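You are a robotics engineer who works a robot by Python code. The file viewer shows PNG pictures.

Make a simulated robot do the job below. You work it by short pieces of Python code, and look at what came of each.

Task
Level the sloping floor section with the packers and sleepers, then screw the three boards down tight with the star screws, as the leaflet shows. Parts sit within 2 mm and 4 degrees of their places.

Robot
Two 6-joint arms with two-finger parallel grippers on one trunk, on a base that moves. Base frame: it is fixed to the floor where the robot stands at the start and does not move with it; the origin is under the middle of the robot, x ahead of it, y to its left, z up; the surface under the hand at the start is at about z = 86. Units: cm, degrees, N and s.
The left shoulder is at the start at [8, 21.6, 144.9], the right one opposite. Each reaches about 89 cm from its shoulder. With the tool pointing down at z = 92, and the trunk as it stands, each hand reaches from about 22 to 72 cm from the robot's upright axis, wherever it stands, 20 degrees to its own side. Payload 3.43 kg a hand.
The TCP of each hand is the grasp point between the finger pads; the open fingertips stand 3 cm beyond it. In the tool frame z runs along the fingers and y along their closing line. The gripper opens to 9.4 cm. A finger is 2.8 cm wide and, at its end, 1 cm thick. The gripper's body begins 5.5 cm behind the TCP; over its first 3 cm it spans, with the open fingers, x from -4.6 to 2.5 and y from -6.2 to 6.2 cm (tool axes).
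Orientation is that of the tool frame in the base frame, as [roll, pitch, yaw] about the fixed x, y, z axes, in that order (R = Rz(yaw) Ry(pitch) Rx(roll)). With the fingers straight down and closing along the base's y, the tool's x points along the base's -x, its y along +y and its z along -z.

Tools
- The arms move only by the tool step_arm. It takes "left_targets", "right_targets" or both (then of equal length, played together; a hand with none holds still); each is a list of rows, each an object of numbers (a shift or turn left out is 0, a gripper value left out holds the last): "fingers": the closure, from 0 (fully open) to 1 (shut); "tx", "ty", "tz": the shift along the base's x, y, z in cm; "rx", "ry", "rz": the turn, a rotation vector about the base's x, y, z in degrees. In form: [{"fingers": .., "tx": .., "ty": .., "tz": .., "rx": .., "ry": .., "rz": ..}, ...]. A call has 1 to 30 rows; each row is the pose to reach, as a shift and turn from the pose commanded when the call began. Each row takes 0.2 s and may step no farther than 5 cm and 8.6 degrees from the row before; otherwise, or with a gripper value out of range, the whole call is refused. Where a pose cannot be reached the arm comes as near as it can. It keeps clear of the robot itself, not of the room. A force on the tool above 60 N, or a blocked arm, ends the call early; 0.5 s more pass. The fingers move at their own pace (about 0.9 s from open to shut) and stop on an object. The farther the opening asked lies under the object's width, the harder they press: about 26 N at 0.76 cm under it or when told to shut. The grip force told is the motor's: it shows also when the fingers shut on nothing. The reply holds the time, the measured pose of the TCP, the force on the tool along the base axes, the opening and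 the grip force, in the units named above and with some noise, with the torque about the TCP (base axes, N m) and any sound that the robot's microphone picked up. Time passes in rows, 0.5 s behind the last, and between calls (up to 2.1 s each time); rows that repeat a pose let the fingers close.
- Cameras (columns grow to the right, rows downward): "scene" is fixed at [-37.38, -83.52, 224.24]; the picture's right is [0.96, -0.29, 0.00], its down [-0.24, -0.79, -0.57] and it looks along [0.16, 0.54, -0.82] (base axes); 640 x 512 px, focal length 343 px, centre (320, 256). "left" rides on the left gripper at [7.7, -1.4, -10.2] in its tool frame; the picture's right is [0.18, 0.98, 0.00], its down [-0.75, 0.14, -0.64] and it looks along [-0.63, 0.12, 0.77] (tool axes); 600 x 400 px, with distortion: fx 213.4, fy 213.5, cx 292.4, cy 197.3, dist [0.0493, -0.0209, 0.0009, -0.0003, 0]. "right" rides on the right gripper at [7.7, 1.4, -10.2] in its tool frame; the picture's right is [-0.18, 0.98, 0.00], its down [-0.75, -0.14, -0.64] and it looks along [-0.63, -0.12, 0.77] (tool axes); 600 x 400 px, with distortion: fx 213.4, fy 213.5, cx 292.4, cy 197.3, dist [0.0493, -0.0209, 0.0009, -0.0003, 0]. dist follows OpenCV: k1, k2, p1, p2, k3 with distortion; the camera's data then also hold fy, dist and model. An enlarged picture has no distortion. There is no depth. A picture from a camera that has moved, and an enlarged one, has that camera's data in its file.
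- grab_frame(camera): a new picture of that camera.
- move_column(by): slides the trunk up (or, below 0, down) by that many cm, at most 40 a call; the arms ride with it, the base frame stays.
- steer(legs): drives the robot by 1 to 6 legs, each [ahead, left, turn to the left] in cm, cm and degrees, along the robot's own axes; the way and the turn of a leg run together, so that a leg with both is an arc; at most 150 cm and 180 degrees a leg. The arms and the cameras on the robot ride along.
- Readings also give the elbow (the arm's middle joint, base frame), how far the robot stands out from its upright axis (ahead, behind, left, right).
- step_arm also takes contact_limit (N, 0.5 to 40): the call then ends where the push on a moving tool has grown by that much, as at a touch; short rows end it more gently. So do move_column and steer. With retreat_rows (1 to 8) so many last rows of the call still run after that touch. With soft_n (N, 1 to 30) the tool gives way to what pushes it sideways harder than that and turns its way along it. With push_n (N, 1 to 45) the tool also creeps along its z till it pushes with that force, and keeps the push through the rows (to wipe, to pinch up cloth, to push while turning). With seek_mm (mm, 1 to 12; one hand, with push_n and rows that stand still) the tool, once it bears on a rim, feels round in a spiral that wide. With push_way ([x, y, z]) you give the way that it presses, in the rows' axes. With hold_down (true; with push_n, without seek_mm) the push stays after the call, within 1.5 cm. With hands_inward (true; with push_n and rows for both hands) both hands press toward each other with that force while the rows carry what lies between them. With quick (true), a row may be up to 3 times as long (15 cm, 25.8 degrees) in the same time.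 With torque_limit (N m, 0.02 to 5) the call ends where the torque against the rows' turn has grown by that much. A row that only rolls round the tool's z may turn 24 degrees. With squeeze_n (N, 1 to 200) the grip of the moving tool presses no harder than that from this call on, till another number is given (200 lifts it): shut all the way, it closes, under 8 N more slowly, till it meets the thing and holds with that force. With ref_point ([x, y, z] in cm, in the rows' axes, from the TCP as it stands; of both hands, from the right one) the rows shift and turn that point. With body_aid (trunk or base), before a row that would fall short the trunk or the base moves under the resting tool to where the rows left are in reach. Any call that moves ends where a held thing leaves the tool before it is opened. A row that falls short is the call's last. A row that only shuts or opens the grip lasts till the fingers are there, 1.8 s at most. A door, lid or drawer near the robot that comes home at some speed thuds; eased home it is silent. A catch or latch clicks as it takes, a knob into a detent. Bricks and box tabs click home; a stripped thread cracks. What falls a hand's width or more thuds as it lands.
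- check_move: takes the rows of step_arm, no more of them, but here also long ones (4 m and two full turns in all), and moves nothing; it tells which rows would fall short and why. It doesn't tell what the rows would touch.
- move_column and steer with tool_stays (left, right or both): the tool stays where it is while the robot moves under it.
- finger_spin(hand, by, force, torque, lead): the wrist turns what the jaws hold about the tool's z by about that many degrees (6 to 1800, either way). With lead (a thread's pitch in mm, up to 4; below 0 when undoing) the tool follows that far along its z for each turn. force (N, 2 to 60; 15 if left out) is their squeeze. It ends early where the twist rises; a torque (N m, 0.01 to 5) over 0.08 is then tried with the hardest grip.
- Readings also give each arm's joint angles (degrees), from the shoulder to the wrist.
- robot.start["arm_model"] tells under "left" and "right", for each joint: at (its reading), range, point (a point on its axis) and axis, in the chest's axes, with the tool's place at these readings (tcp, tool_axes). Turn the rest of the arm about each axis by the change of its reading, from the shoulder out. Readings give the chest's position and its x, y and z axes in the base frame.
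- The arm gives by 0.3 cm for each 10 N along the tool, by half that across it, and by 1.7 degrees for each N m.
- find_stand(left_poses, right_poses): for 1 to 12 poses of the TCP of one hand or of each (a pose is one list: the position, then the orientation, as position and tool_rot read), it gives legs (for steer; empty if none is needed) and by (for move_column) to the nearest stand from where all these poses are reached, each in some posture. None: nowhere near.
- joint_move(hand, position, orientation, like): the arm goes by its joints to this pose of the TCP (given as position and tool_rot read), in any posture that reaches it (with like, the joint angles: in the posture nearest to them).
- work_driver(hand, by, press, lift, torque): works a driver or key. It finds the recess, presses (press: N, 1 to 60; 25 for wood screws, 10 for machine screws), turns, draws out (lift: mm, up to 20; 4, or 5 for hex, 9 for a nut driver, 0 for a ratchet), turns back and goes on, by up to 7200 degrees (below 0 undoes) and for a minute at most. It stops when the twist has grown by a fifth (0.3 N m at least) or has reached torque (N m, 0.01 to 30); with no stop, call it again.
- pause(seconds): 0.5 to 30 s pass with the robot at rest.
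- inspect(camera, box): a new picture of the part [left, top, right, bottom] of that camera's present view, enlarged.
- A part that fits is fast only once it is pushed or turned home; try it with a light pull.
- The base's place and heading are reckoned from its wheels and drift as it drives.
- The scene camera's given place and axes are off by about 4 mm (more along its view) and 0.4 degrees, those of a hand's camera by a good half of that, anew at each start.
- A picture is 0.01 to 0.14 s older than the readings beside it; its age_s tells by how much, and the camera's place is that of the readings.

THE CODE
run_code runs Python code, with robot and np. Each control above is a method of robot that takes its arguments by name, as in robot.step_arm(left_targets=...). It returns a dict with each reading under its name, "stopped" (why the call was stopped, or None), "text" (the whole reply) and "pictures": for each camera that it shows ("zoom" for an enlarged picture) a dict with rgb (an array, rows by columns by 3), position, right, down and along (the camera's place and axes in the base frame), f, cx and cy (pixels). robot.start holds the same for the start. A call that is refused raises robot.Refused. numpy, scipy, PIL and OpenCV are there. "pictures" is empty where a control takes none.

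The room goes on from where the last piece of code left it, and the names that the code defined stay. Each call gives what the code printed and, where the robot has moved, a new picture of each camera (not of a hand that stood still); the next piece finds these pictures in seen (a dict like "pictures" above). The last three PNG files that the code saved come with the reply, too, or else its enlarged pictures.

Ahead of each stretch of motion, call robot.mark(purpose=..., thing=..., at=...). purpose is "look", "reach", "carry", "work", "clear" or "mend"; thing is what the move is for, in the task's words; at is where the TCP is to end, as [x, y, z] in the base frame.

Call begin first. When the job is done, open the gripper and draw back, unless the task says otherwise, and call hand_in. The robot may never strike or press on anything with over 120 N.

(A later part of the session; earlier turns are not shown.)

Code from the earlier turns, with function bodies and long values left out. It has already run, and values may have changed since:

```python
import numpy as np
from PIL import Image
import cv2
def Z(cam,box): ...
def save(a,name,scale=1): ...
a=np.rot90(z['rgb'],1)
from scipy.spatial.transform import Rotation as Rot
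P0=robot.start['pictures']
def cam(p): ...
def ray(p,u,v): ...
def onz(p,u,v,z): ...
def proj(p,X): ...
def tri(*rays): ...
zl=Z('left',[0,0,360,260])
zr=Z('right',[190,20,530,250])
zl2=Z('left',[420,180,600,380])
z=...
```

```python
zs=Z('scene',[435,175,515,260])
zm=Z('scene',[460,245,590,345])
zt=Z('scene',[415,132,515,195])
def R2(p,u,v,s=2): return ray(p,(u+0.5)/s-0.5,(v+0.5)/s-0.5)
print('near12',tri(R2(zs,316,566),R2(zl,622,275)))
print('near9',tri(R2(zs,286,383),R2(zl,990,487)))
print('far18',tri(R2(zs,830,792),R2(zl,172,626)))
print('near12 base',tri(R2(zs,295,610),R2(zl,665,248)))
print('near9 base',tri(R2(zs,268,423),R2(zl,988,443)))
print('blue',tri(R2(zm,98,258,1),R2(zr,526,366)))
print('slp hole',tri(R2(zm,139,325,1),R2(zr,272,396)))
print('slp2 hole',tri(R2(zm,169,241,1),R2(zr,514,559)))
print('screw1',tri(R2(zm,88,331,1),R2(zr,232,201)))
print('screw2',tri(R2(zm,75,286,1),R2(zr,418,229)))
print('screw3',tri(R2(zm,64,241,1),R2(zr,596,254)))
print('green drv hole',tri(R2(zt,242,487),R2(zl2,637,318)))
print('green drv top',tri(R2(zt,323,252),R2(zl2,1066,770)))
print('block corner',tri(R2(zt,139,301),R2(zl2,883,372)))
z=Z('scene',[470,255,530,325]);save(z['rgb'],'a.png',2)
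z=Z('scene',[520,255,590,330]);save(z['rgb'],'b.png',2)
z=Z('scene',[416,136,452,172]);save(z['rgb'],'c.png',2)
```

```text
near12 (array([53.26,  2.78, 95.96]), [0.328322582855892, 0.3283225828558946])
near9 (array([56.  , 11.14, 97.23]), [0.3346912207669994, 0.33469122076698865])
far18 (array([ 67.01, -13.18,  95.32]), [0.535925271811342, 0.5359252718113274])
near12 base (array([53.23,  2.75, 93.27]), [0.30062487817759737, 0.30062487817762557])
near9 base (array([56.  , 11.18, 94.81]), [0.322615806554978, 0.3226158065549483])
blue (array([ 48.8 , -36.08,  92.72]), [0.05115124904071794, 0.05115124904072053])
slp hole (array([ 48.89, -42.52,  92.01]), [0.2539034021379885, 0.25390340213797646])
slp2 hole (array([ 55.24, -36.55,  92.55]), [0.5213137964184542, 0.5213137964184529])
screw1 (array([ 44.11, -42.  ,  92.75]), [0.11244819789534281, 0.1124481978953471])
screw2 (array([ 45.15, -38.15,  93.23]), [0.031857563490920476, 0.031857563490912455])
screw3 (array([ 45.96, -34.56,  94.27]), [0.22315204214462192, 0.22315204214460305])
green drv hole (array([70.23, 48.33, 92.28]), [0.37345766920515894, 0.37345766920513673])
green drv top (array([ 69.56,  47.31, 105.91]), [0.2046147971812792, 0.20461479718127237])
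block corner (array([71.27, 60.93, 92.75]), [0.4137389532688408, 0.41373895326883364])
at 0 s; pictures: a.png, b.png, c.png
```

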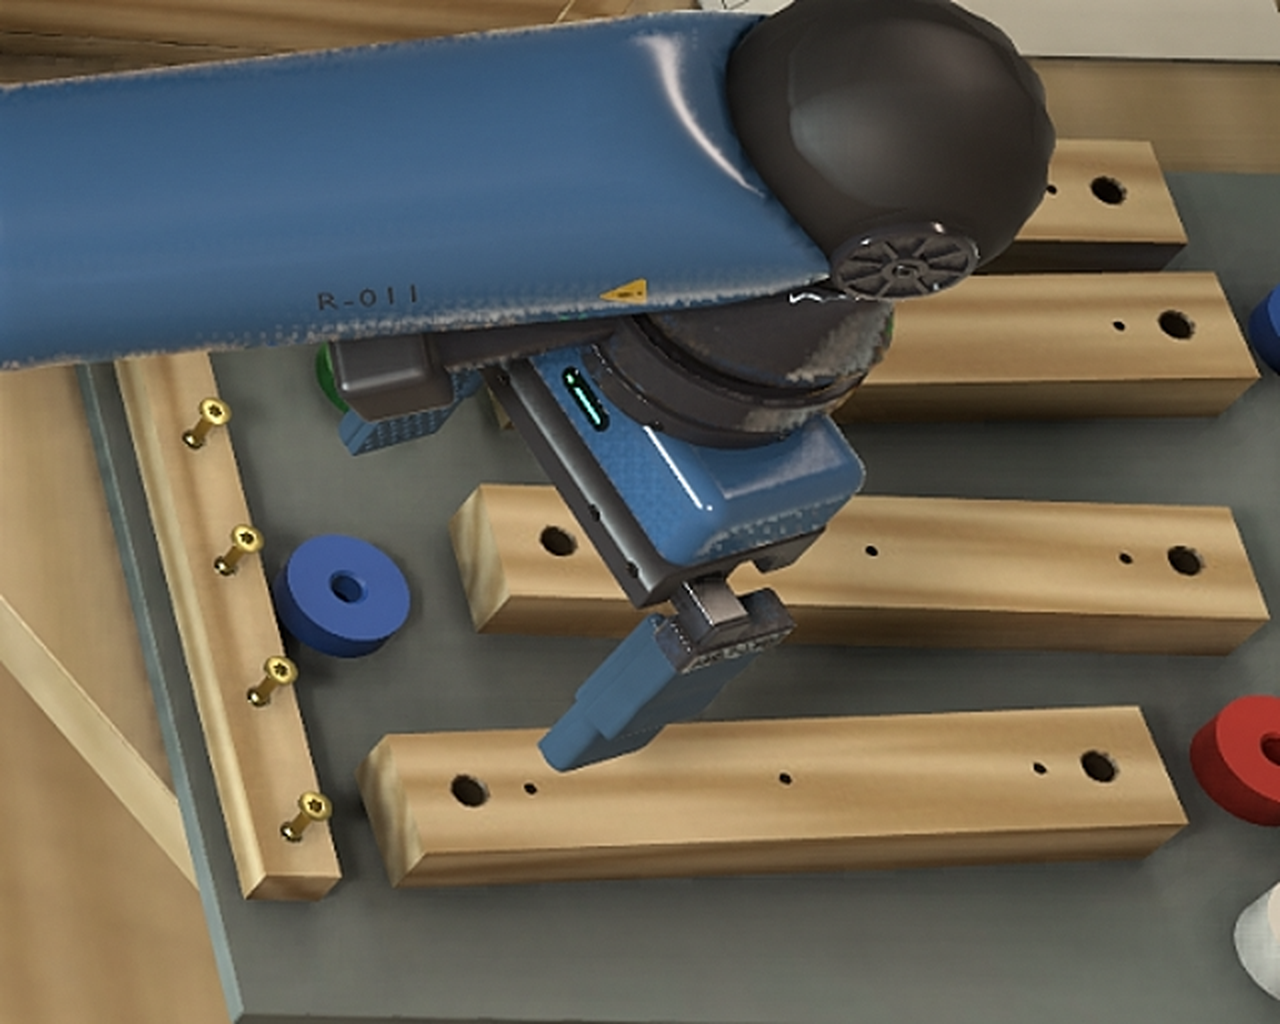

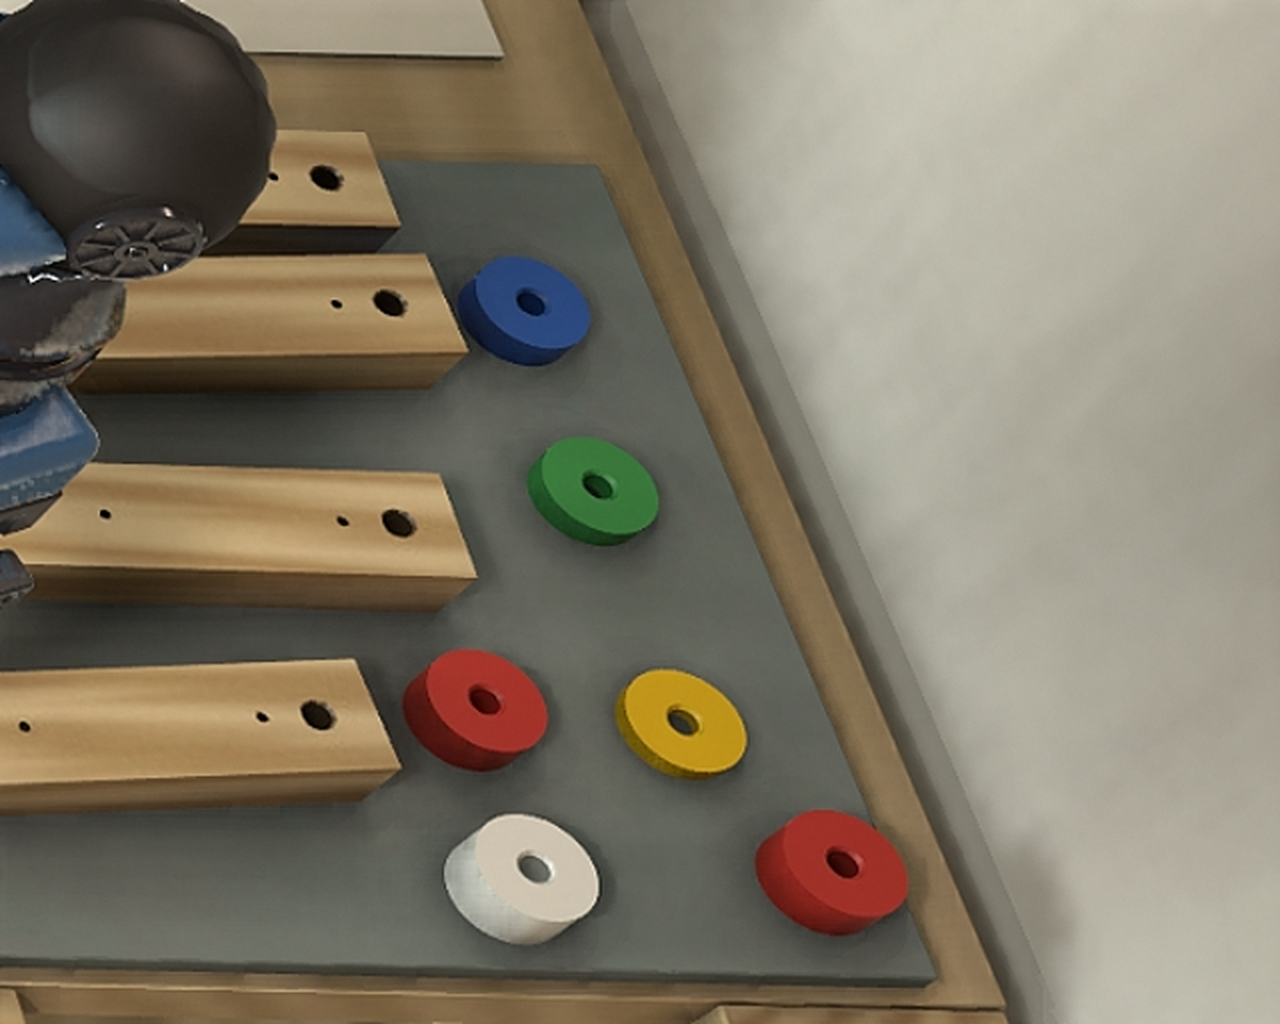

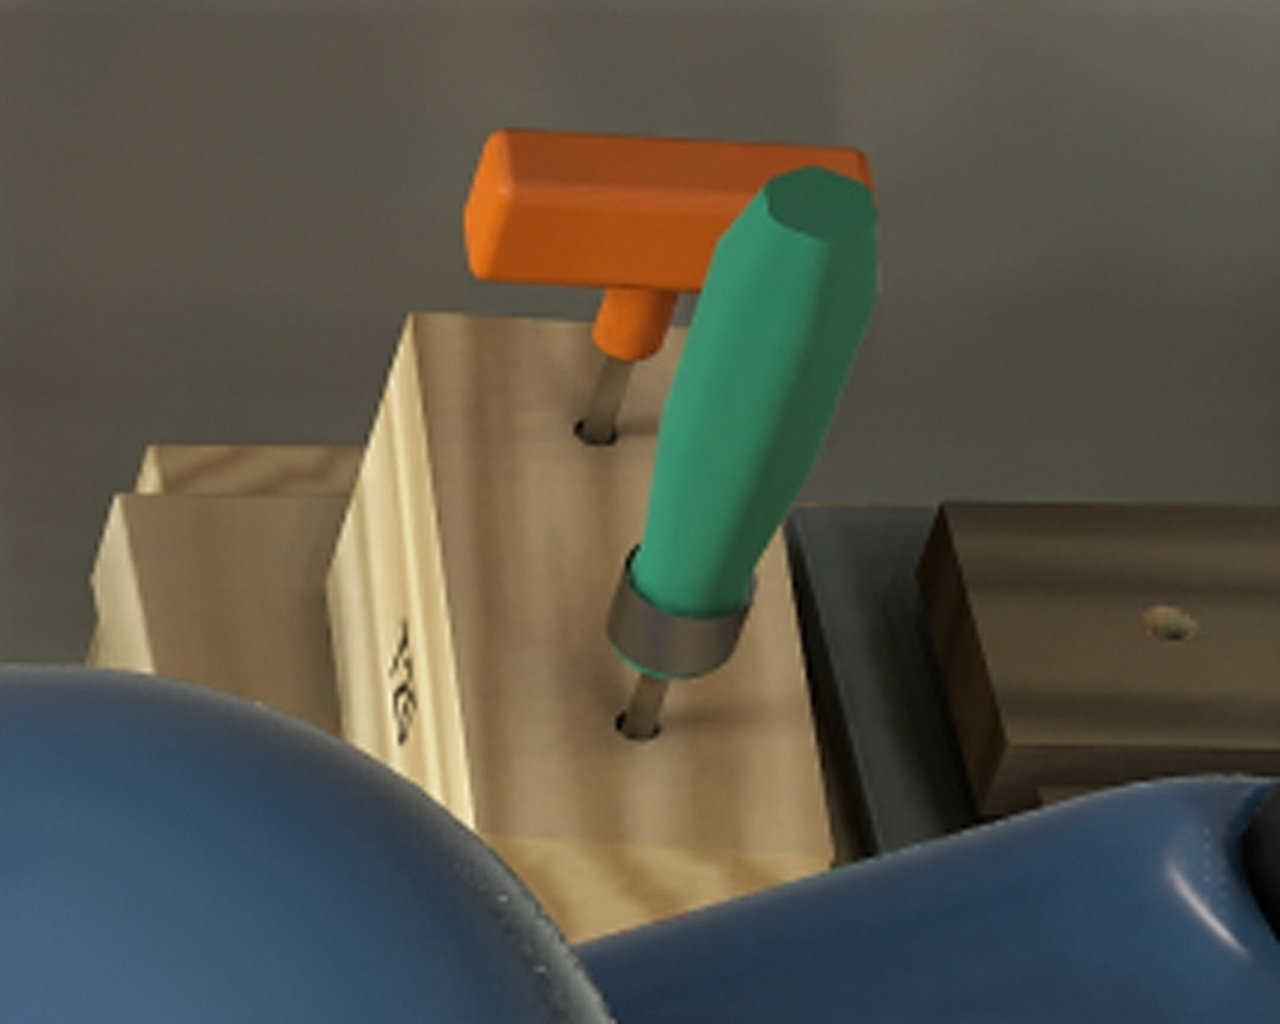

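```python
z=Z('scene',[280,120,620,400]);save(z['rgb'],'a.png',2);zall=z
ang=np.radians(-18.0)
U=np.array([np.cos(ang),np.sin(ang),0]);V=np.array([-np.sin(ang),np.cos(ang),0])
def toT(X): X=np.array(X,float);return np.array([X@U,X@V,X[2]])
def frT(t): return t[0]*U+t[1]*V+np.array([0,0,t[2]])
def plan(p,z,u0,u1,v0,v1,s=10,grid=5):
    # picture up = +u, left = +v
    H=int((u1-u0)*s);W=int((v1-v0)*s)
    uu=u1-(np.arange(H)+.5)/s;vv=v1-(np.arange(W)+.5)/s
    X=uu[:,None,None]*U+vv[None,:,None]*V+np.array([0,0,z])
    o,R=cam(p);c=(X-o)@R.T
    x=c[...,0]/c[...,2];y=c[...,1]/c[...,2]
    if p.get('dist') is not None:
        k1,k2,p1,p2,k3=p['dist'];r2=x*x+y*y;f=1+k1*r2+k2*r2*r2
        x,y=x*f+2*p1*x*y+p2*(r2+2*x*x),y*f+p1*(r2+2*y*y)+2*p2*x*y
        x[r2>4]=99
    mx=(p['f']*x+p['cx']).astype(np.float32);my=(p.get('fy',p['f'])*y+p['cy']).astype(np.float32)
    mx[c[...,2]<=0]=-1
    im=cv2.remap(np.ascontiguousarray(p['rgb']),mx,my,cv2.INTER_CUBIC)
    if grid:
        for u in np.arange(np.ceil(u0/grid)*grid,u1,grid):
            r=int((u1-u)*s);cv2.line(im,(0,r),(12,r),(255,255,0),1);cv2.putText(im,'%g'%u,(14,r+4),0,0.4,(255,255,0),1)
            for v in np.arange(np.ceil(v0/grid)*grid,v1,grid):
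                cv2.circle(im,(int((v1-v)*s),r),1,(255,0,255),-1)
        for v in np.arange(np.ceil(v0/grid)*grid,v1,grid):
            c_=int((v1-v)*s);cv2.line(im,(c_,0),(c_,12),(255,255,0),1);cv2.putText(im,'%g'%v,(c_-10,24),0,0.4,(255,255,0),1)
    return im
zb=Z('scene',[400,125,600,345])
save(plan(zb,86.3,25,105,-45,90,10),'b.png')
save(plan(zall,5,-40,70,-60,70,8,10),'c.png')
```

```text
at 0 s; pictures: a.png, b.png, c.png
```

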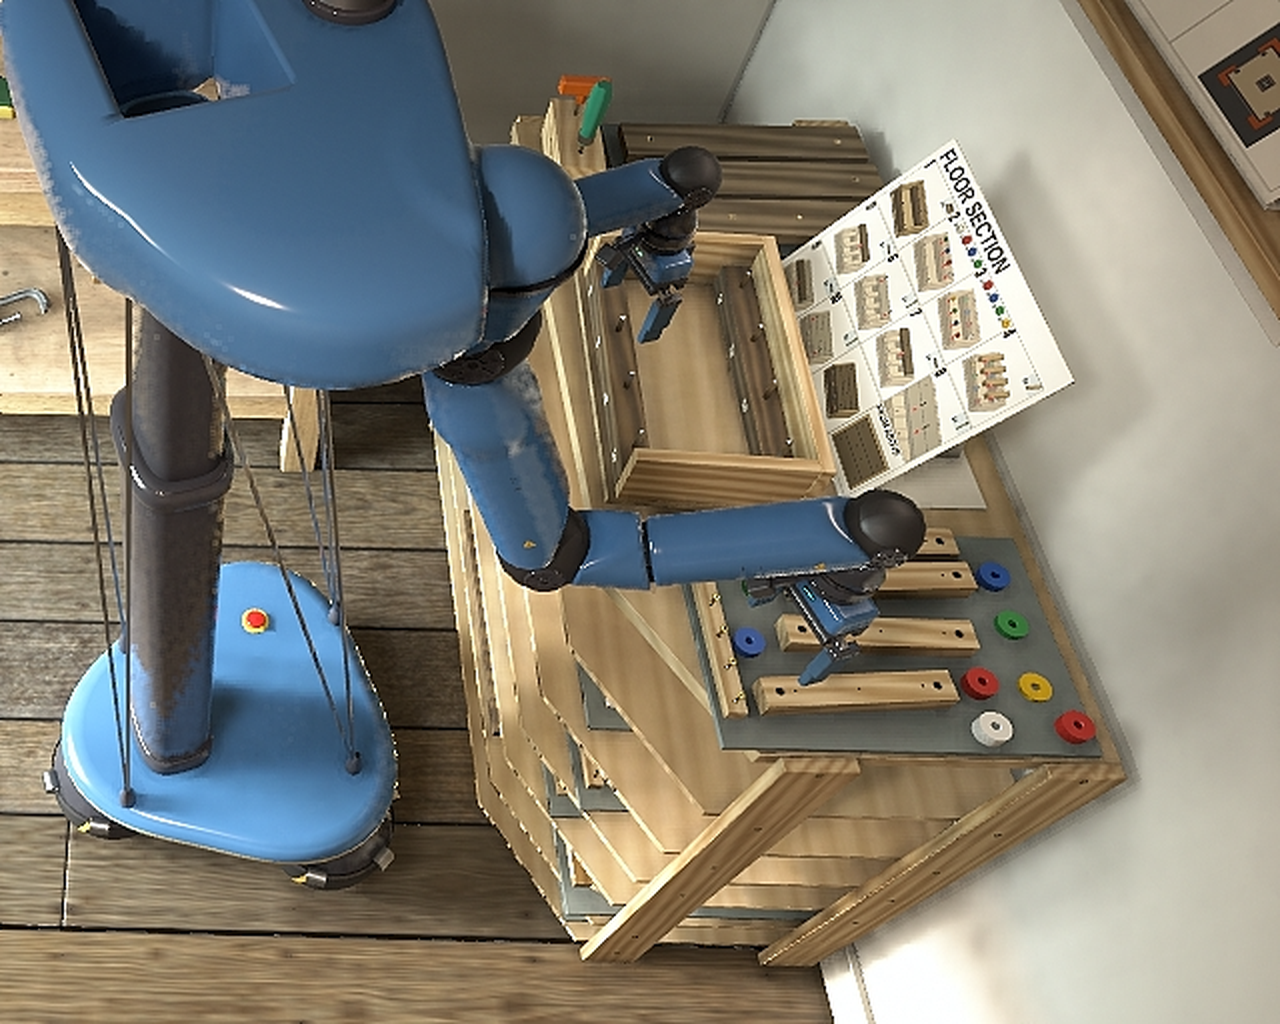

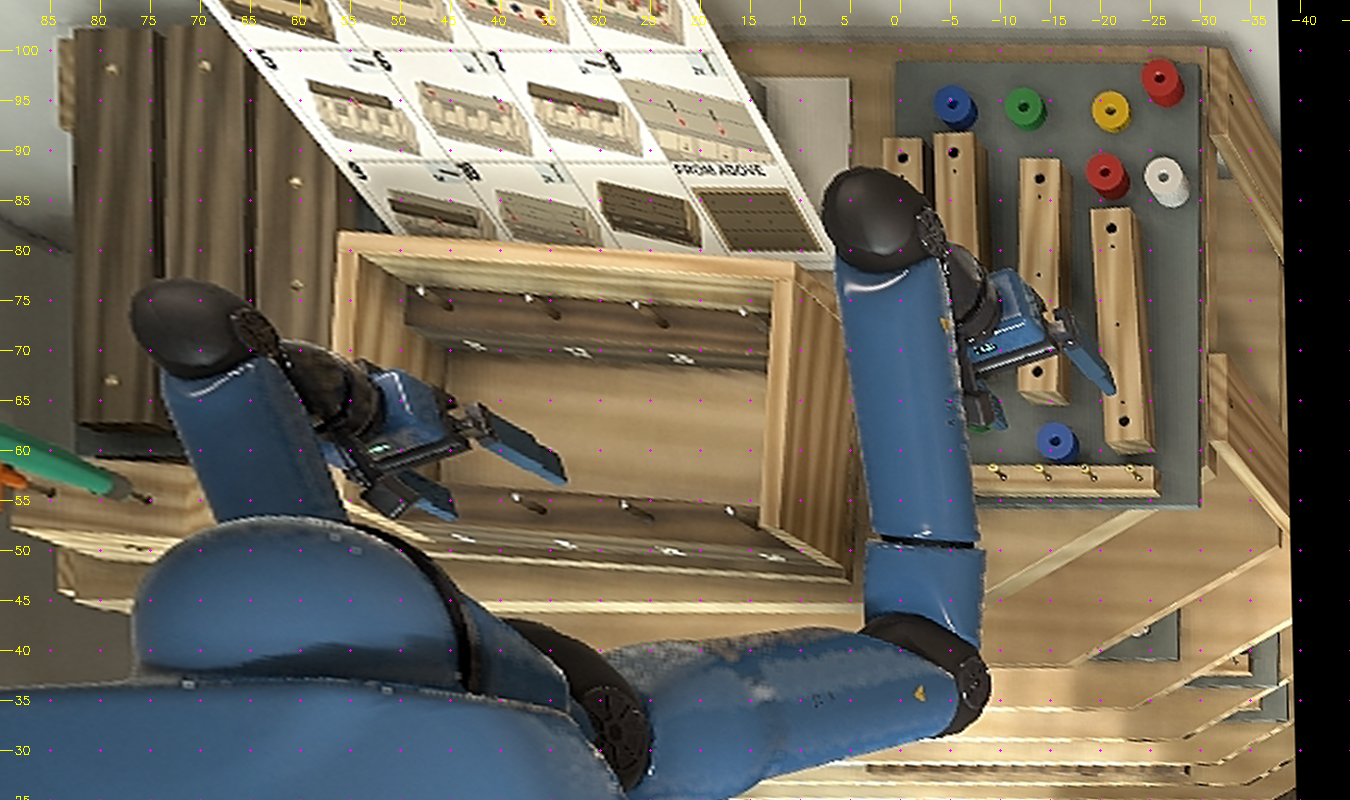

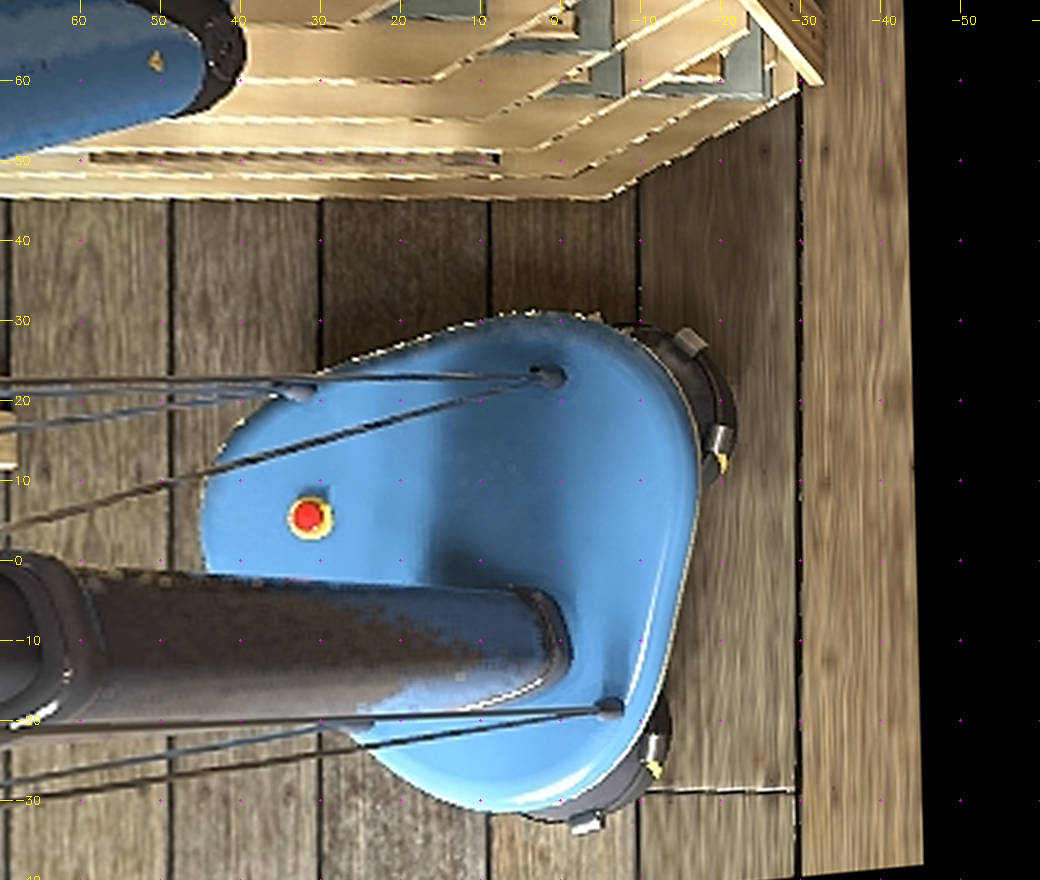

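```python
for i in range(3):
    r=robot.grab_frame(camera='right');p=r['pictures']['right']
    print(r['text']);print(np.round(p['position'],3),repr(p['along'].tolist()),p['age_s'])
print(r.keys())
# front face of driver block
z=Z('scene',[418,146,436,166])
def face(p,u,v0,v1,z0,z1,s=40):
    H=int((z1-z0)*s);W=int((v1-v0)*s)
    zz=z1-(np.arange(H)+.5)/s;vv=v1-(np.arange(W)+.5)/s
    X=u*U+vv[None,:,None]*V+zz[:,None,None]*np.array([0,0,1.])
    q=proj(p,X.reshape(-1,3)).reshape(H,W,2).astype(np.float32)
    return cv2.remap(np.ascontiguousarray(p['rgb']),q[...,0],q[...,1],cv2.INTER_CUBIC)
zd=Z('scene',[416,136,452,172])
for nm,(a,b) in dict(c1=(413,313),c2=(478,838),c3=(832,855),h1=(596,432),h2=(638,725)).items():
    o,d=R2(zd,a,b);print(nm,toT(o+d*(92.3-o[2])/d[2]))
o,d=R2(zd,329,585);print(toT(o+d*(86-o[2])/d[2]))
save(face(zd,48.9,60,86,82,96),'a.png')
zz=Z('left',[470,195,600,290]);save(zz['rgb'],'b.png',2)
```

```text
taken
[ 41.18 -38.5  110.21] [0.6303, -0.1174, -0.7674] 0.049
taken
[ 41.18 -38.5  110.21] [0.6303, -0.1174, -0.7674] 0.049
taken
[ 41.18 -38.5  110.21] [0.6303, -0.1174, -0.7674] 0.049
dict_keys(['stopped', 'text', 'taken', 'pictures'])
c1 [49.71 80.84 92.3 ]
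c2 [48.52 64.39 92.3 ]
c3 [55.54 64.05 92.3 ]
h1 [52.93 77.06 92.3 ]
h2 [52.29 67.89 92.3 ]
[49.35 79.86 86.  ]
at 0 s; pictures: a.png, b.png
```

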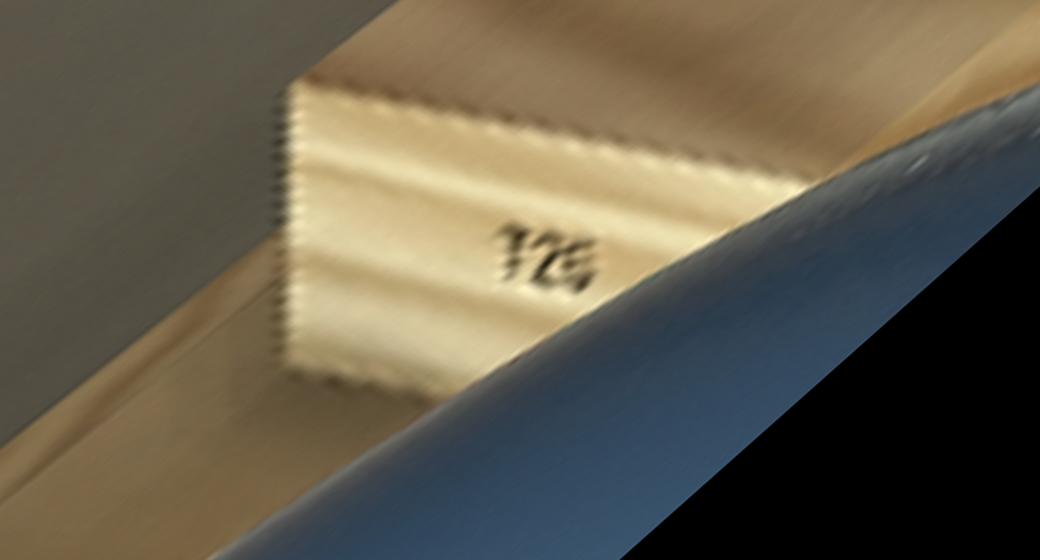

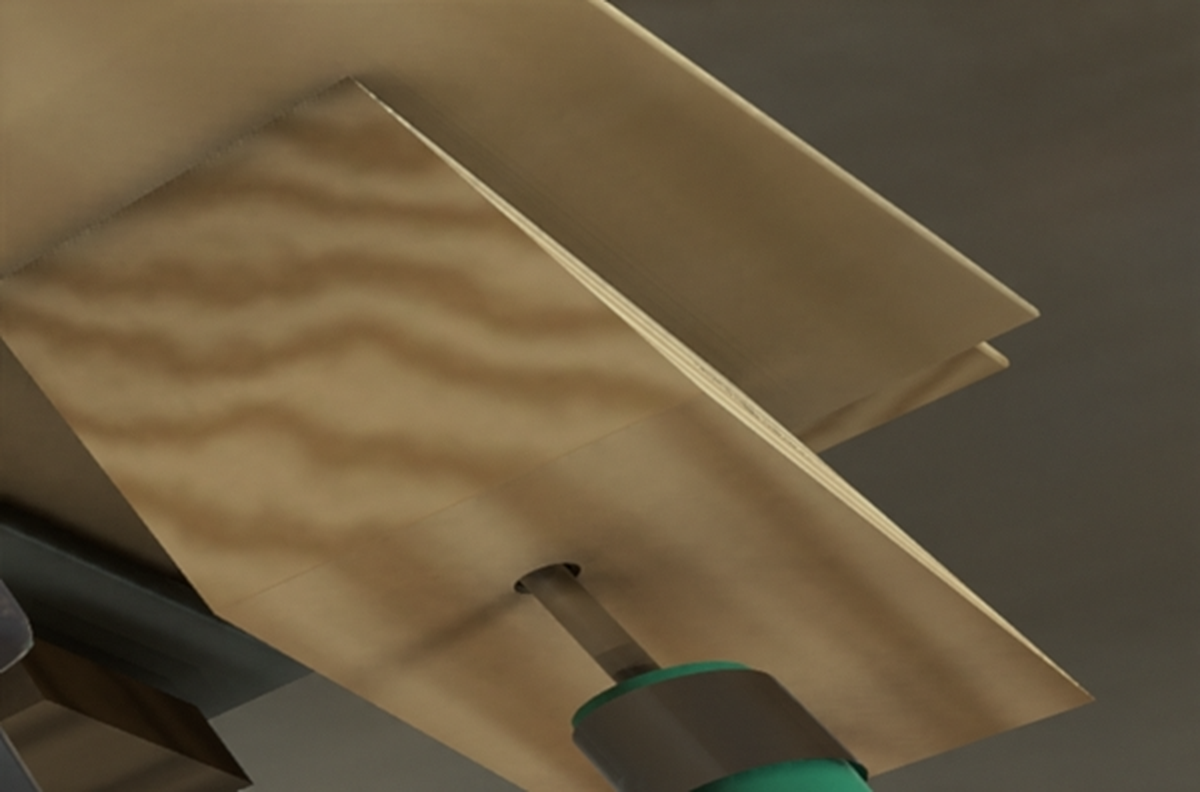

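```python
zp=Z('scene',[520,255,590,330]);zq=Z('scene',[470,255,530,325])
def OZ(p,a,b,z,s=2):
    o,d=R2(p,a,b,s);return o+d*(z-o[2])/d[2]
MAT=86.3
pk={'blueF':OZ(zp,531,302,MAT+1.2),'greenF':OZ(zp,597,486,MAT+.9),'red1':OZ(zp,485,699,MAT+1.5),'yellow':OZ(zp,682,720,MAT+.6),'white':OZ(zp,534,867,MAT+1.8),'red2':OZ(zp,842,862,MAT+1.5),'blueN':OZ(zq,346,586,MAT+1.2),'greenN':OZ(zq,385,372,MAT+.9)}
for k,v in pk.items():print(k,v,toT(v))
print('blueN by hand cam',OZ(zr,526,366,MAT+1.2))
print('dia',np.linalg.norm(OZ(zp,620,712,MAT+.6)-OZ(zp,747,730,MAT+.6)))
for nm,(a,b) in dict(s1n=(469,790),s1f=(1099,766),s2n=(558,541),s2f=(1184,560),s3f=(1176,324),s4f=(1108,190),s1c1=(386,735),s1c2=(427,853),s1c3=(1187,823),s1c4=(1140,707)).items():
    X=OZ(zq,a,b,MAT+2.8);print(nm,X,toT(X))
print('s1n hand',OZ(zr,272,396,MAT+2.8))
print('s1 corner bottom',toT(OZ(zq,398,887,MAT)),toT(OZ(zq,1143,857,MAT)))
for nm,(a,b) in dict(n9=(286,383),n12=(316,566),n15=(346,760),f9=(697,237),f12=(738,410),f15=(783,595),f18=(830,792)).items():
    print(nm,toT(OZ(zs,a,b,94)))
for nm,(a,b) in dict(tfl=(780,116),tfr=(985,895),tnr=(328,852),tnr_in=(326,815),tfr_in=(921,852),tfl_in=(741,113)).items():
    print(nm,toT(OZ(zs,a,b,97)))
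print('base nr',toT(OZ(zs,228,992,87)),toT(OZ(zs,262,977,87.2)))
AM=robot.start['arm_model']
def fk(hand,q):
    m=AM[hand];R=np.eye(3);t=np.zeros(3);pts=[]
    for i in range(7):
        p=np.array(m['point'][i]);pts.append(R@p+t)
        if i==2: continue
        Ri=Rot.from_rotvec(np.array(m['axis'][i])*np.radians(q[i]-m['at'][i])).as_matrix()
        t=t+R@(p-Ri@p);R=R@Ri
    return R@np.array(m['tcp'])+t,R@np.array(m['tool_axes']).T,pts
print(fk('right',AM['right']['at'])[:2])
```

```text
blueF [ 87.29 -34.71  87.5 ] [93.75 -6.04 87.5 ]
greenF [ 85.06 -41.29  87.2 ] [ 93.65 -12.99  87.2 ]
red1 [ 75.98 -47.04  87.8 ] [ 86.8  -21.26  87.8 ]
yellow [ 82.34 -49.26  86.9 ] [ 93.53 -21.41  86.9 ]
white [ 73.47 -52.52  88.1 ] [ 86.11 -27.24  88.1 ]
red2 [ 83.11 -55.08  87.8 ] [ 96.06 -26.71  87.8 ]
blueN [ 52.35 -34.05  87.5 ] [ 60.31 -16.21  87.5 ]
greenN [ 57.85 -27.57  87.2 ] [63.54 -8.35 87.2 ]
blueN by hand cam [ 51.02 -35.31  87.5 ]
dia 3.898060851917382
s1n [ 51.11 -41.67  89.1 ] [ 61.49 -23.84  89.1 ]
s1f [ 69.44 -46.34  89.1 ] [ 80.36 -22.61  89.1 ]
s2n [ 58.33 -35.12  89.1 ] [ 66.33 -15.38  89.1 ]
s2f [ 76.22 -41.16  89.1 ] [ 85.21 -15.59  89.1 ]
s3f [ 81.26 -33.93  89.1 ] [87.77 -7.16 89.1 ]
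s4f [ 82.33 -29.04  89.1 ] [87.27 -2.18 89.1 ]
s1c1 [ 49.74 -39.38  89.1 ] [ 59.48 -22.08  89.1 ]
s1c2 [ 48.81 -43.1   89.1 ] [ 59.74 -25.91  89.1 ]
s1c3 [ 70.78 -48.67  89.1 ] [ 82.35 -24.42  89.1 ]
s1c4 [ 71.82 -45.03  89.1 ] [ 82.22 -20.63  89.1 ]
s1n hand [ 49.84 -43.02  89.1 ]
s1 corner bottom [ 60.04 -25.69  86.3 ] [ 82.57 -24.19  86.3 ]
n9 [51.71 31.05 94.  ]
n12 [51.07 20.88 94.  ]
n15 [50.37 10.81 94.  ]
f9 [71.25 40.11 94.  ]
f12 [70.53 29.95 94.  ]
f15 [69.87 19.78 94.  ]
f18 [69.17  9.66 94.  ]
tfl [74.77 44.54 97.  ]
tfr [71.96  2.55 97.  ]
tnr [47.44  4.   97.  ]
tnr_in [47.7   5.77 97.  ]
tfr_in [70.09  4.53 97.  ]
tfl_in [73.11 44.69 97.  ]
base nr [46.58  4.35 87.  ] [48.    4.97 87.2 ]
(array([ 48.89, -39.77, -44.83]), array([[-1.,  0.,  0.],
       [ 0.,  1., -0.],
       [-0., -0., -1.]]))
at 0 s; pictures: 028_zoom.png, 029_zoom.png
```

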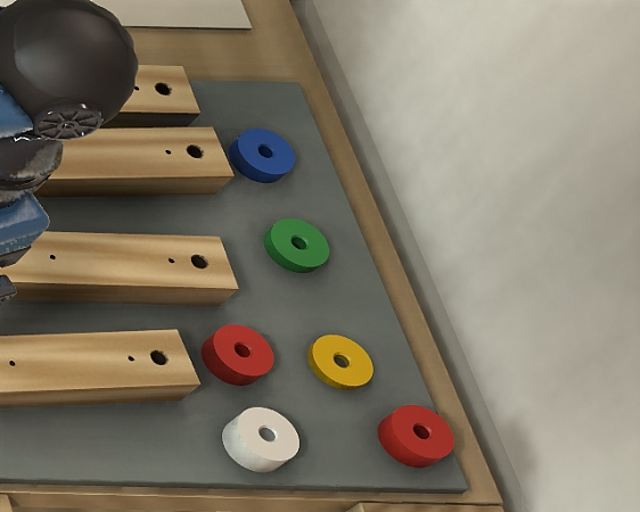

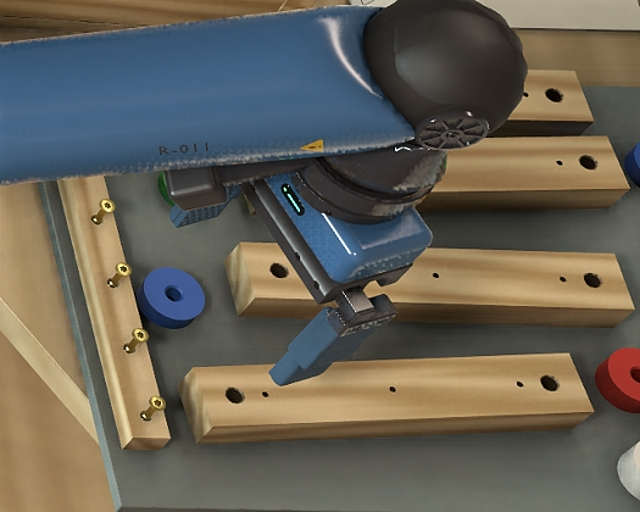

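```python
zw=Z('scene',[350,290,450,380]);save(zw['rgb'],'a.png',2)
save(plan(zw,8,5,65,-40,20,15,5),'b.png')
print('table edge by left cam',toT(OZ(zl,810,0,86)),toT(OZ(zl,1198,262,86)))
print('base plate edge',toT(OZ(zl,600,0,87.2)),toT(OZ(zl,1198,432,87.2)))
print('mat corners by right cam',toT(OZ(zr,54,54,86.3)),toT(OZ(zr,1140,226,86.3)))
sc=P0['scene']
print('bench leg',onz(sc,356,247,0),onz(sc,188,244,0))
```

```text
table edge by left cam [43.9  19.37 86.  ] [43.68 33.36 86.  ]
base plate edge [46.53 14.72 87.2 ] [48.12 36.99 87.2 ]
mat corners by right cam [ 53.39 -31.72  86.3 ] [53.5  -0.73 86.3 ]
bench leg [37.44 64.93  0.  ] [-92.51 106.97   0.  ]
at 0 s; pictures: a.png, b.png
```

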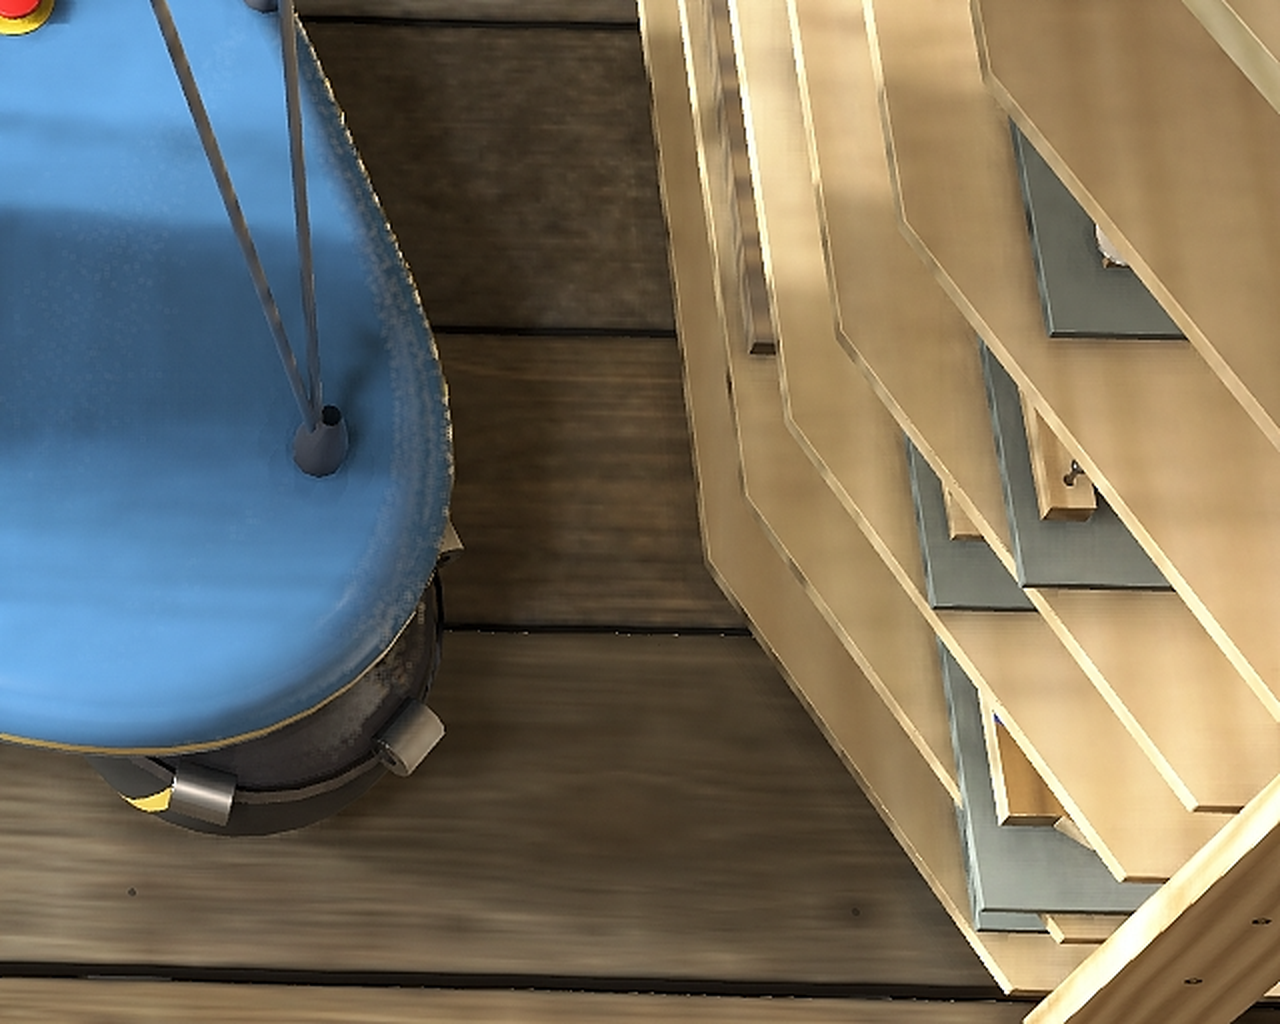

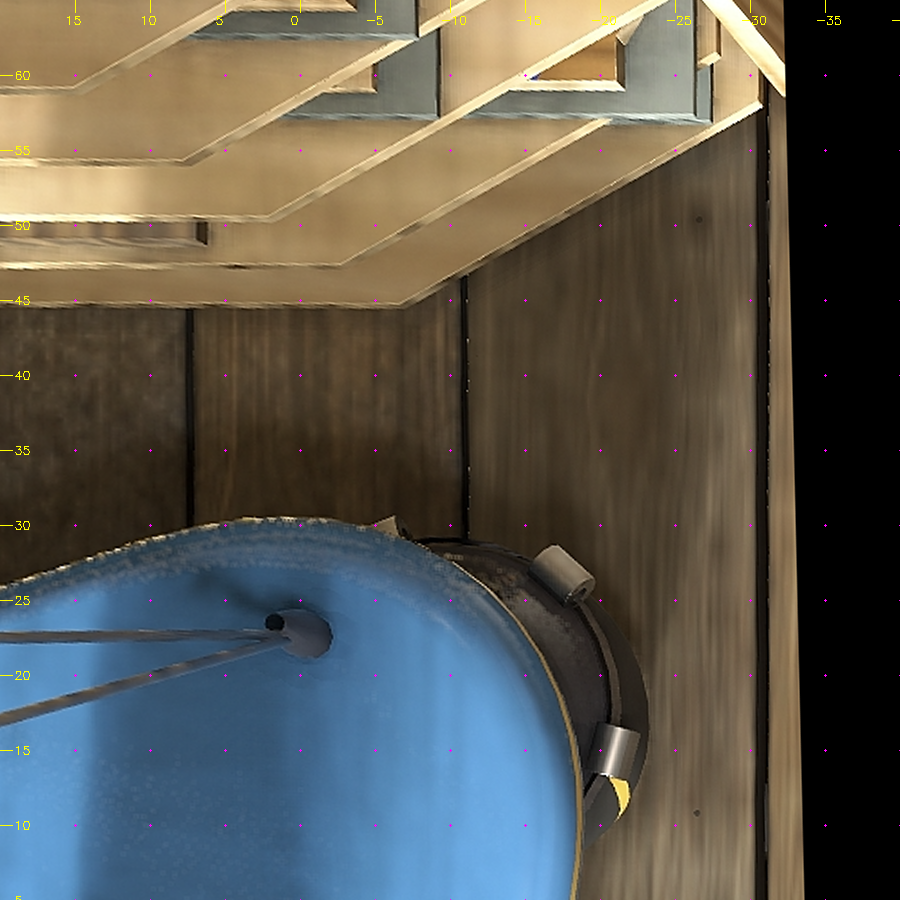

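```python
from scipy.optimize import least_squares
def Rz(a): return Rot.from_euler('z',a,degrees=True).as_matrix()
def Ry(a): return Rot.from_euler('y',a,degrees=True).as_matrix()
RD=np.diag([-1.,1,-1])
def tool(yaw,tilt=0):
    # yaw: base-frame direction that the hand faces; tilt>0: fingers lean forward
    return Rz(yaw)@Ry(-tilt)@RD
def rpy(R): return Rot.from_matrix(R).as_euler('xyz',degrees=True)
def Rof(e): return Rot.from_euler('xyz',e,degrees=True).as_matrix()
def ik(hand,P,R,base,cz,q0=None):
    # base=(x,y,heading), cz chest height
    Rb=Rz(base[2]);Pc=Rb.T@(np.array(P)-np.array([base[0],base[1],cz]));Rc=Rb.T@R
    if q0 is None:
        W=Pc-20.5*Rc[:,2];s=1 if hand=='left' else -1
        a=np.degrees(np.arctan2(W[1]-s*21.56,W[0]-7.96));yw=np.degrees(np.arctan2(-Rc[1,0],-Rc[0,0]))
        q0=[s*a,20,0,80,0,-95,((yw-a)*(1)+180)%360-180]
    def f(x):
        q=[x[0],x[1],0,x[2],x[3],x[4],x[5]];p,r,_=fk(hand,q)
        return np.r_[p-Pc,20*Rot.from_matrix(r@Rc.T).as_rotvec()]
    x0=[q0[i] for i in (0,1,3,4,5,6)]
    s=least_squares(f,x0,method='lm');x=s.x;q=np.array([x[0],x[1],0,x[2],x[3],x[4],x[5]])
    rng=np.array(AM[hand]['range']);mar=np.minimum(q-rng[:,0],rng[:,1]-q);mar[2]=99
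    pts=fk(hand,q)[2];el=Rb@pts[3]+np.array([base[0],base[1],cz])
    return q,float(np.linalg.norm(s.fun)),float(mar.min()),el
print(ik('right',[48.89,-39.77,100.0],tool(0),(0,0,0),144.84))
bA=frT([12,6.5,0]);BA=(bA[0],bA[1],0);print(BA)
off=np.array([-0.85,-1.65,0])
TILT=15
for k,v in pk.items():
    t=toT(v)+off;R=tool(-18,TILT);P=frT([t[0],t[1],86.7])-3*R[:,2]
    for cz in (145,135,128,122):
        q,e,m,el=ik('right',P,R,BA,cz)
        if e<.05 and m>3 and q[3]>32: print(k,cz,q.round(),round(m),toT(el));break
    else: print(k,'NO',q.round(),e)
for k,t in dict(f18=(68.6,8.5),f15=(69.3,18.5),f12=(70,28.5),f9=(70.7,38.5),n15=(49.8,9.8),n12=(50.5,19.8),n9=(51.2,29.8),n6=(51.9,39.8)).items():
    for zz in (90.5,99):
        R=tool(-22,TILT);P=frT([t[0],t[1],zz])-3*R[:,2]
        for cz in (150,145,140,135,130):
            q,e,m,el=ik('right',P,R,BA,cz)
            if e<.05 and m>3 and q[3]>32: print(k,zz,cz,q.round(),round(m),toT(el));break
        else: print(k,'NO',q.round(),e)
```

```text
(array([  23.99,   17.05,    0.  ,   96.31,    0.  , -113.37,  -24.  ]), 1.0389422897883262e-14, 1.627015343138126, array([ 20.91, -27.32, 111.3 ]))
(np.float64(13.421288658979), np.float64(2.4736634234191293), 0)
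blueF 135 [ 14.  47.   0.  44.  -1. -75.   4.] 40 [ 55.09  -9.71 112.86]
greenF 135 [ 21.  46.   0.  44.   1. -76.  -3.] 39 [ 54.95 -13.01 112.66]
red1 145 [ 30.  35.   0.  47.   3. -67. -13.] 45 [ 49.61 -16.5  117.53]
yellow 135 [ 29.  49.   0.  39.   3. -73. -11.] 37 [ 55.53 -17.13 114.11]
white 145 [ 36.  38.   0.  42.   5. -66. -20.] 40 [ 50.08 -19.36 118.61]
red2 122 [ 33.  60.   0.  41.   4. -86. -15.] 29 [ 58.32 -20.12 107.07]
blueN 145 [ 31. -12.   0. 110.   3. -83. -13.] 32 [ 22.24 -10.61 108.82]
greenN 145 [ 15.  -8.   0. 106.  -1. -83.   3.] 32 [ 24.68 -11.62 108.62]
f18 90.5 150 [-11.  10.   0.  84.  -8. -81.  34.] 34 [ 34.72  -6.76 114.91]
f18 99 150 [-11.  11.   0.  98.  -8. -96.  32.] 19 [ 35.28  -6.45 115.1 ]
f15 90.5 150 [-21.  21.   0.  68. -10. -78.  45.] 37 [ 38.77  -1.23 117.4 ]
f15 99 150 [-21.  21.   0.  84. -10. -93.  42.] 22 [ 38.77  -1.22 117.41]
f12 90.5 150 [-29.  38.   0.  40. -12. -69.  55.] 38 [ 43.32   6.8  123.58]
f12 99 150 [-29.  34.   0.  62. -12. -87.  51.] 28 [ 42.14   5.53 122.04]
f9 90.5 135 [-35.  55.   0.  35. -13. -82.  58.] 33 [ 45.41  13.66 117.  ]
f9 99 140 [-35.  54.   0.  43. -12. -88.  56.] 27 [ 45.27  13.48 121.61]
n15 90.5 150 [-33. -12.   0. 108. -12. -87.  55.] 28 [ 23.71 -14.7  113.81]
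n15 99 150 [ -33.  -11.    0.  122.  -13. -102.   52.] 13 [ 24.34 -13.91 113.71]
n12 90.5 150 [-42.   1.   0.  94. -13. -89.  64.] 26 [ 28.55  -7.52 113.89]
n12 99 150 [ -42.    3.    0.  108.  -14. -104.   60.] 11 [ 29.01  -6.71 114.02]
n9 90.5 150 [-48.  17.   0.  74. -14. -86.  70.] 29 [ 32.02   1.24 116.4 ]
n9 99 150 [ -48.   17.    0.   89.  -14. -100.   66.] 15 [ 32.13   1.48 116.51]
n6 90.5 150 [-51.  38.   0.  40. -15. -74.  77.] 38 [ 35.13  11.96 123.64]
n6 99 150 [-51.  34.   0.  62. -14. -92.  72.] 23 [ 34.52  10.32 122.08]
at 0 s; pictures: none, as the robot has not moved
```

```python
LOG=[];SHOT={}
CMD={'left':[np.array([56.26,10.47,100.0]),tool(0)],'right':[np.array([48.93,-39.79,100.0]),tool(0)]}
def show(r,hands=('left','right')):
    for h in hands:
        if h+'_position' in r:
            print(h,'P',np.array(r[h+'_position']),'T',toT(r[h+'_position']),'rot',r[h+'_tool_rot'],'F',r[h+'_ft_force'],'M',r[h+'_ft_torque'],'w',r[h+'_grip_width'],'gf',r[h+'_grip_force'])
    print('t',r['clock'],'stopped',r['stopped'],'base',r.get('robot x, y, heading'),'chest',r.get('chest position'))
SHOT['L0']=dict(zl=zl,zl2=zl2,full=P0['left'],r=robot.start);SHOT['R0']=dict(zr=zr,full=P0['right'],r=robot.start)
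SHOT['L0']['a']=Z('left',[150,40,330,180]);SHOT['L0']['b']=Z('left',[0,140,120,230])
robot.mark(purpose='reach',thing='white packer',at=[62.3,-37.3,100])
r=robot.steer(legs=[[13.4,2.5,0]]);LOG.append(r);print(r['text'])
```

```text
clock: 2.4
left_position: [69.78, 12.94, 99.85]
left_tool_rot: [-180.0, 0.0, 180.0]
left_ft_force: [0.6, 0.7, 0.4]
left_ft_torque: [0.02, 0.02, 0.0]
left_grip_width: 9.39
left_grip_force: 0.1
left_joint angles: [-12.9, 24.4, 0.0, 85.1, 0.0, -109.5, 12.9]
left_elbow: [39.47, 20.41, 113.31]
right_position: [62.42, -37.45, 99.99]
right_tool_rot: [-180.0, -0.1, 179.9]
right_ft_force: [-0.3, 0.2, 0.2]
right_ft_torque: [-0.01, 0.02, 0.01]
right_grip_width: 9.39
right_grip_force: 0.0
right_joint angles: [24.0, 17.0, 0.0, 96.4, 0.0, -113.4, -24.0]
right_elbow: [34.27, -24.68, 111.28]
trunk travel left (down, up): [-78.0, 6.0]
robot x, y, heading: [13.33, 2.47, -0.1]
stands out: [61.0, 37.6, 33.2, 45.9]
chest position: [13.49, 2.51, 144.9]
chest axes: [[1.0, -0.0003, -0.0013], [0.0003, 1.0, -0.0001], [0.0013, 0.0001, 1.0]]
at 2 s; pictures: scene, right, left, 031_zoom.png, 032_zoom.png
```

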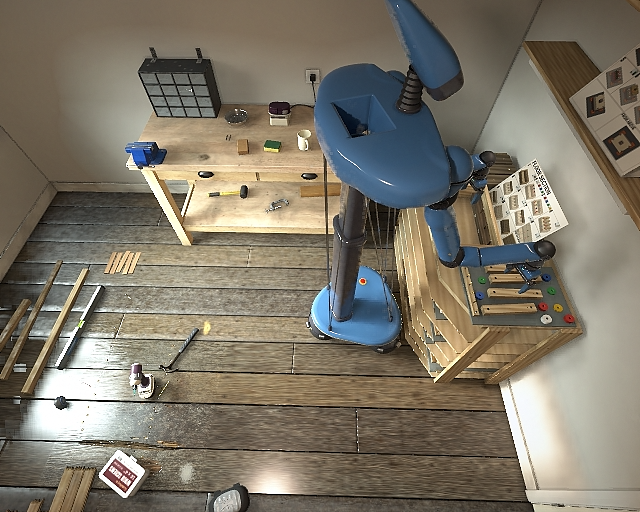

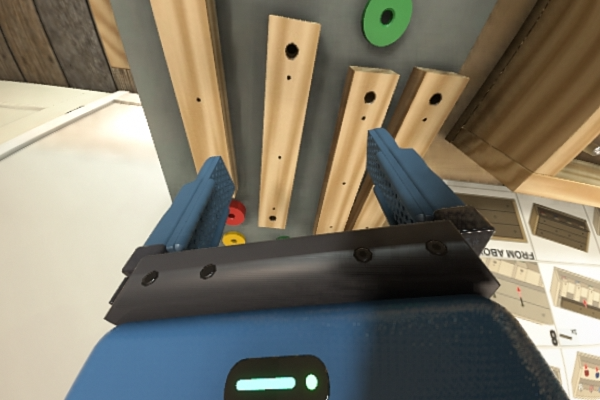

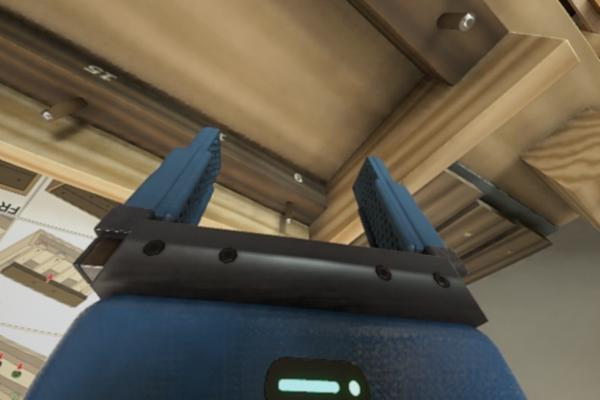

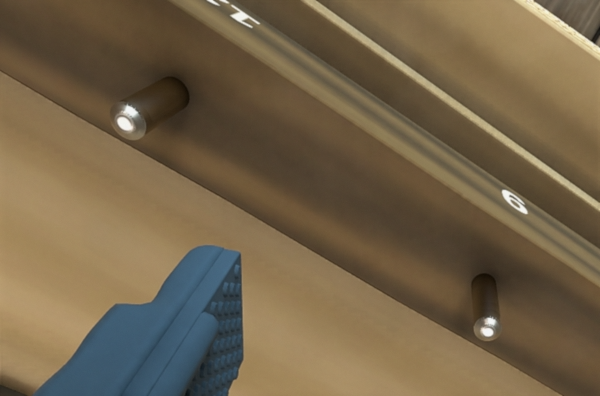

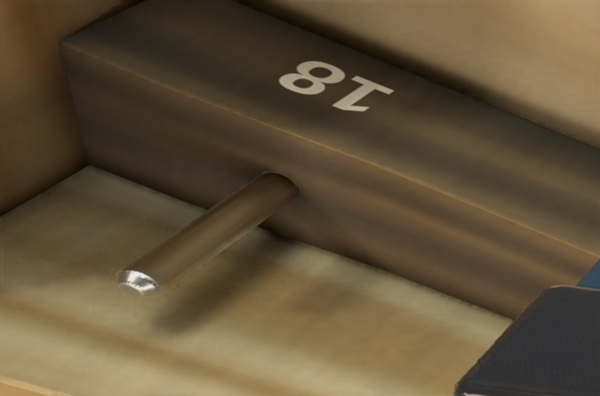

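```python
def mosaic(camn,k=4,rows=3,cols=(0,1,2,3)):
    tiles=[]
    for j in range(rows):
        for i in cols:
            l=max(0,i*148-6);t=max(0,j*92-4)
            tiles.append(Z(camn,[l,t,min(600,l+162),t+106]))
    f=213.4*k;cx=292.4*k;cy=197.3*k;W=600*k;H=int((rows*92+6)*k)
    x=(np.arange(W)+.5-cx)/f;y=(np.arange(H)+.5-cy)/f
    out=np.zeros((H,W,3),np.float32);ws=np.zeros((H,W),np.float32)
    for t in tiles:
        h,w=t['rgb'].shape[:2]
        mx=np.broadcast_to((t['f']*x+t['cx']-.5)[None,:],(H,W)).astype(np.float32);my=np.broadcast_to((t['f']*y+t['cy']-.5)[:,None],(H,W)).astype(np.float32)
        wt=np.clip(np.minimum(np.minimum(mx,w-1-mx),np.minimum(my,h-1-my))/20,0,1)**2
        out+=cv2.remap(t['rgb'],mx,my,cv2.INTER_CUBIC)*wt[...,None];ws+=wt
    out=(out/np.maximum(ws,1e-6)[...,None]).clip(0,255).astype(np.uint8)
    p={a:tiles[0][a] for a in ('position','right','down','along')}
    p.update(rgb=out,f=f,cx=cx-.5,cy=cy-.5,cam=camn);return p
M={}
M['R1']=mosaic('right');M['L1']=mosaic('left')
for n in ('R1','L1'):print({a:b for a,b in M[n].items() if a!='rgb'})
save(M['R1']['rgb'][:,500:2000],'a.png');save(M['L1']['rgb'][:,:1400],'b.png');save(M['L1']['rgb'][:,1100:],'c.png')
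```

```text
{'position': array([ 54.62, -35.79, 110.2 ]), 'right': array([ 0.18,  0.98, -0.  ]), 'down': array([ 0.75, -0.14,  0.64]), 'along': array([ 0.63, -0.12, -0.77]), 'f': 853.6, 'cx': 1169.1, 'cy': 788.7, 'cam': 'right'}
{'position': array([ 62.17,  11.55, 110.11]), 'right': array([-0.18,  0.98, -0.  ]), 'down': array([0.75, 0.14, 0.64]), 'along': array([ 0.63,  0.12, -0.77]), 'f': 853.6, 'cx': 1169.1, 'cy': 788.7, 'cam': 'left'}
at 2 s; pictures: a.png, b.png, c.png
```

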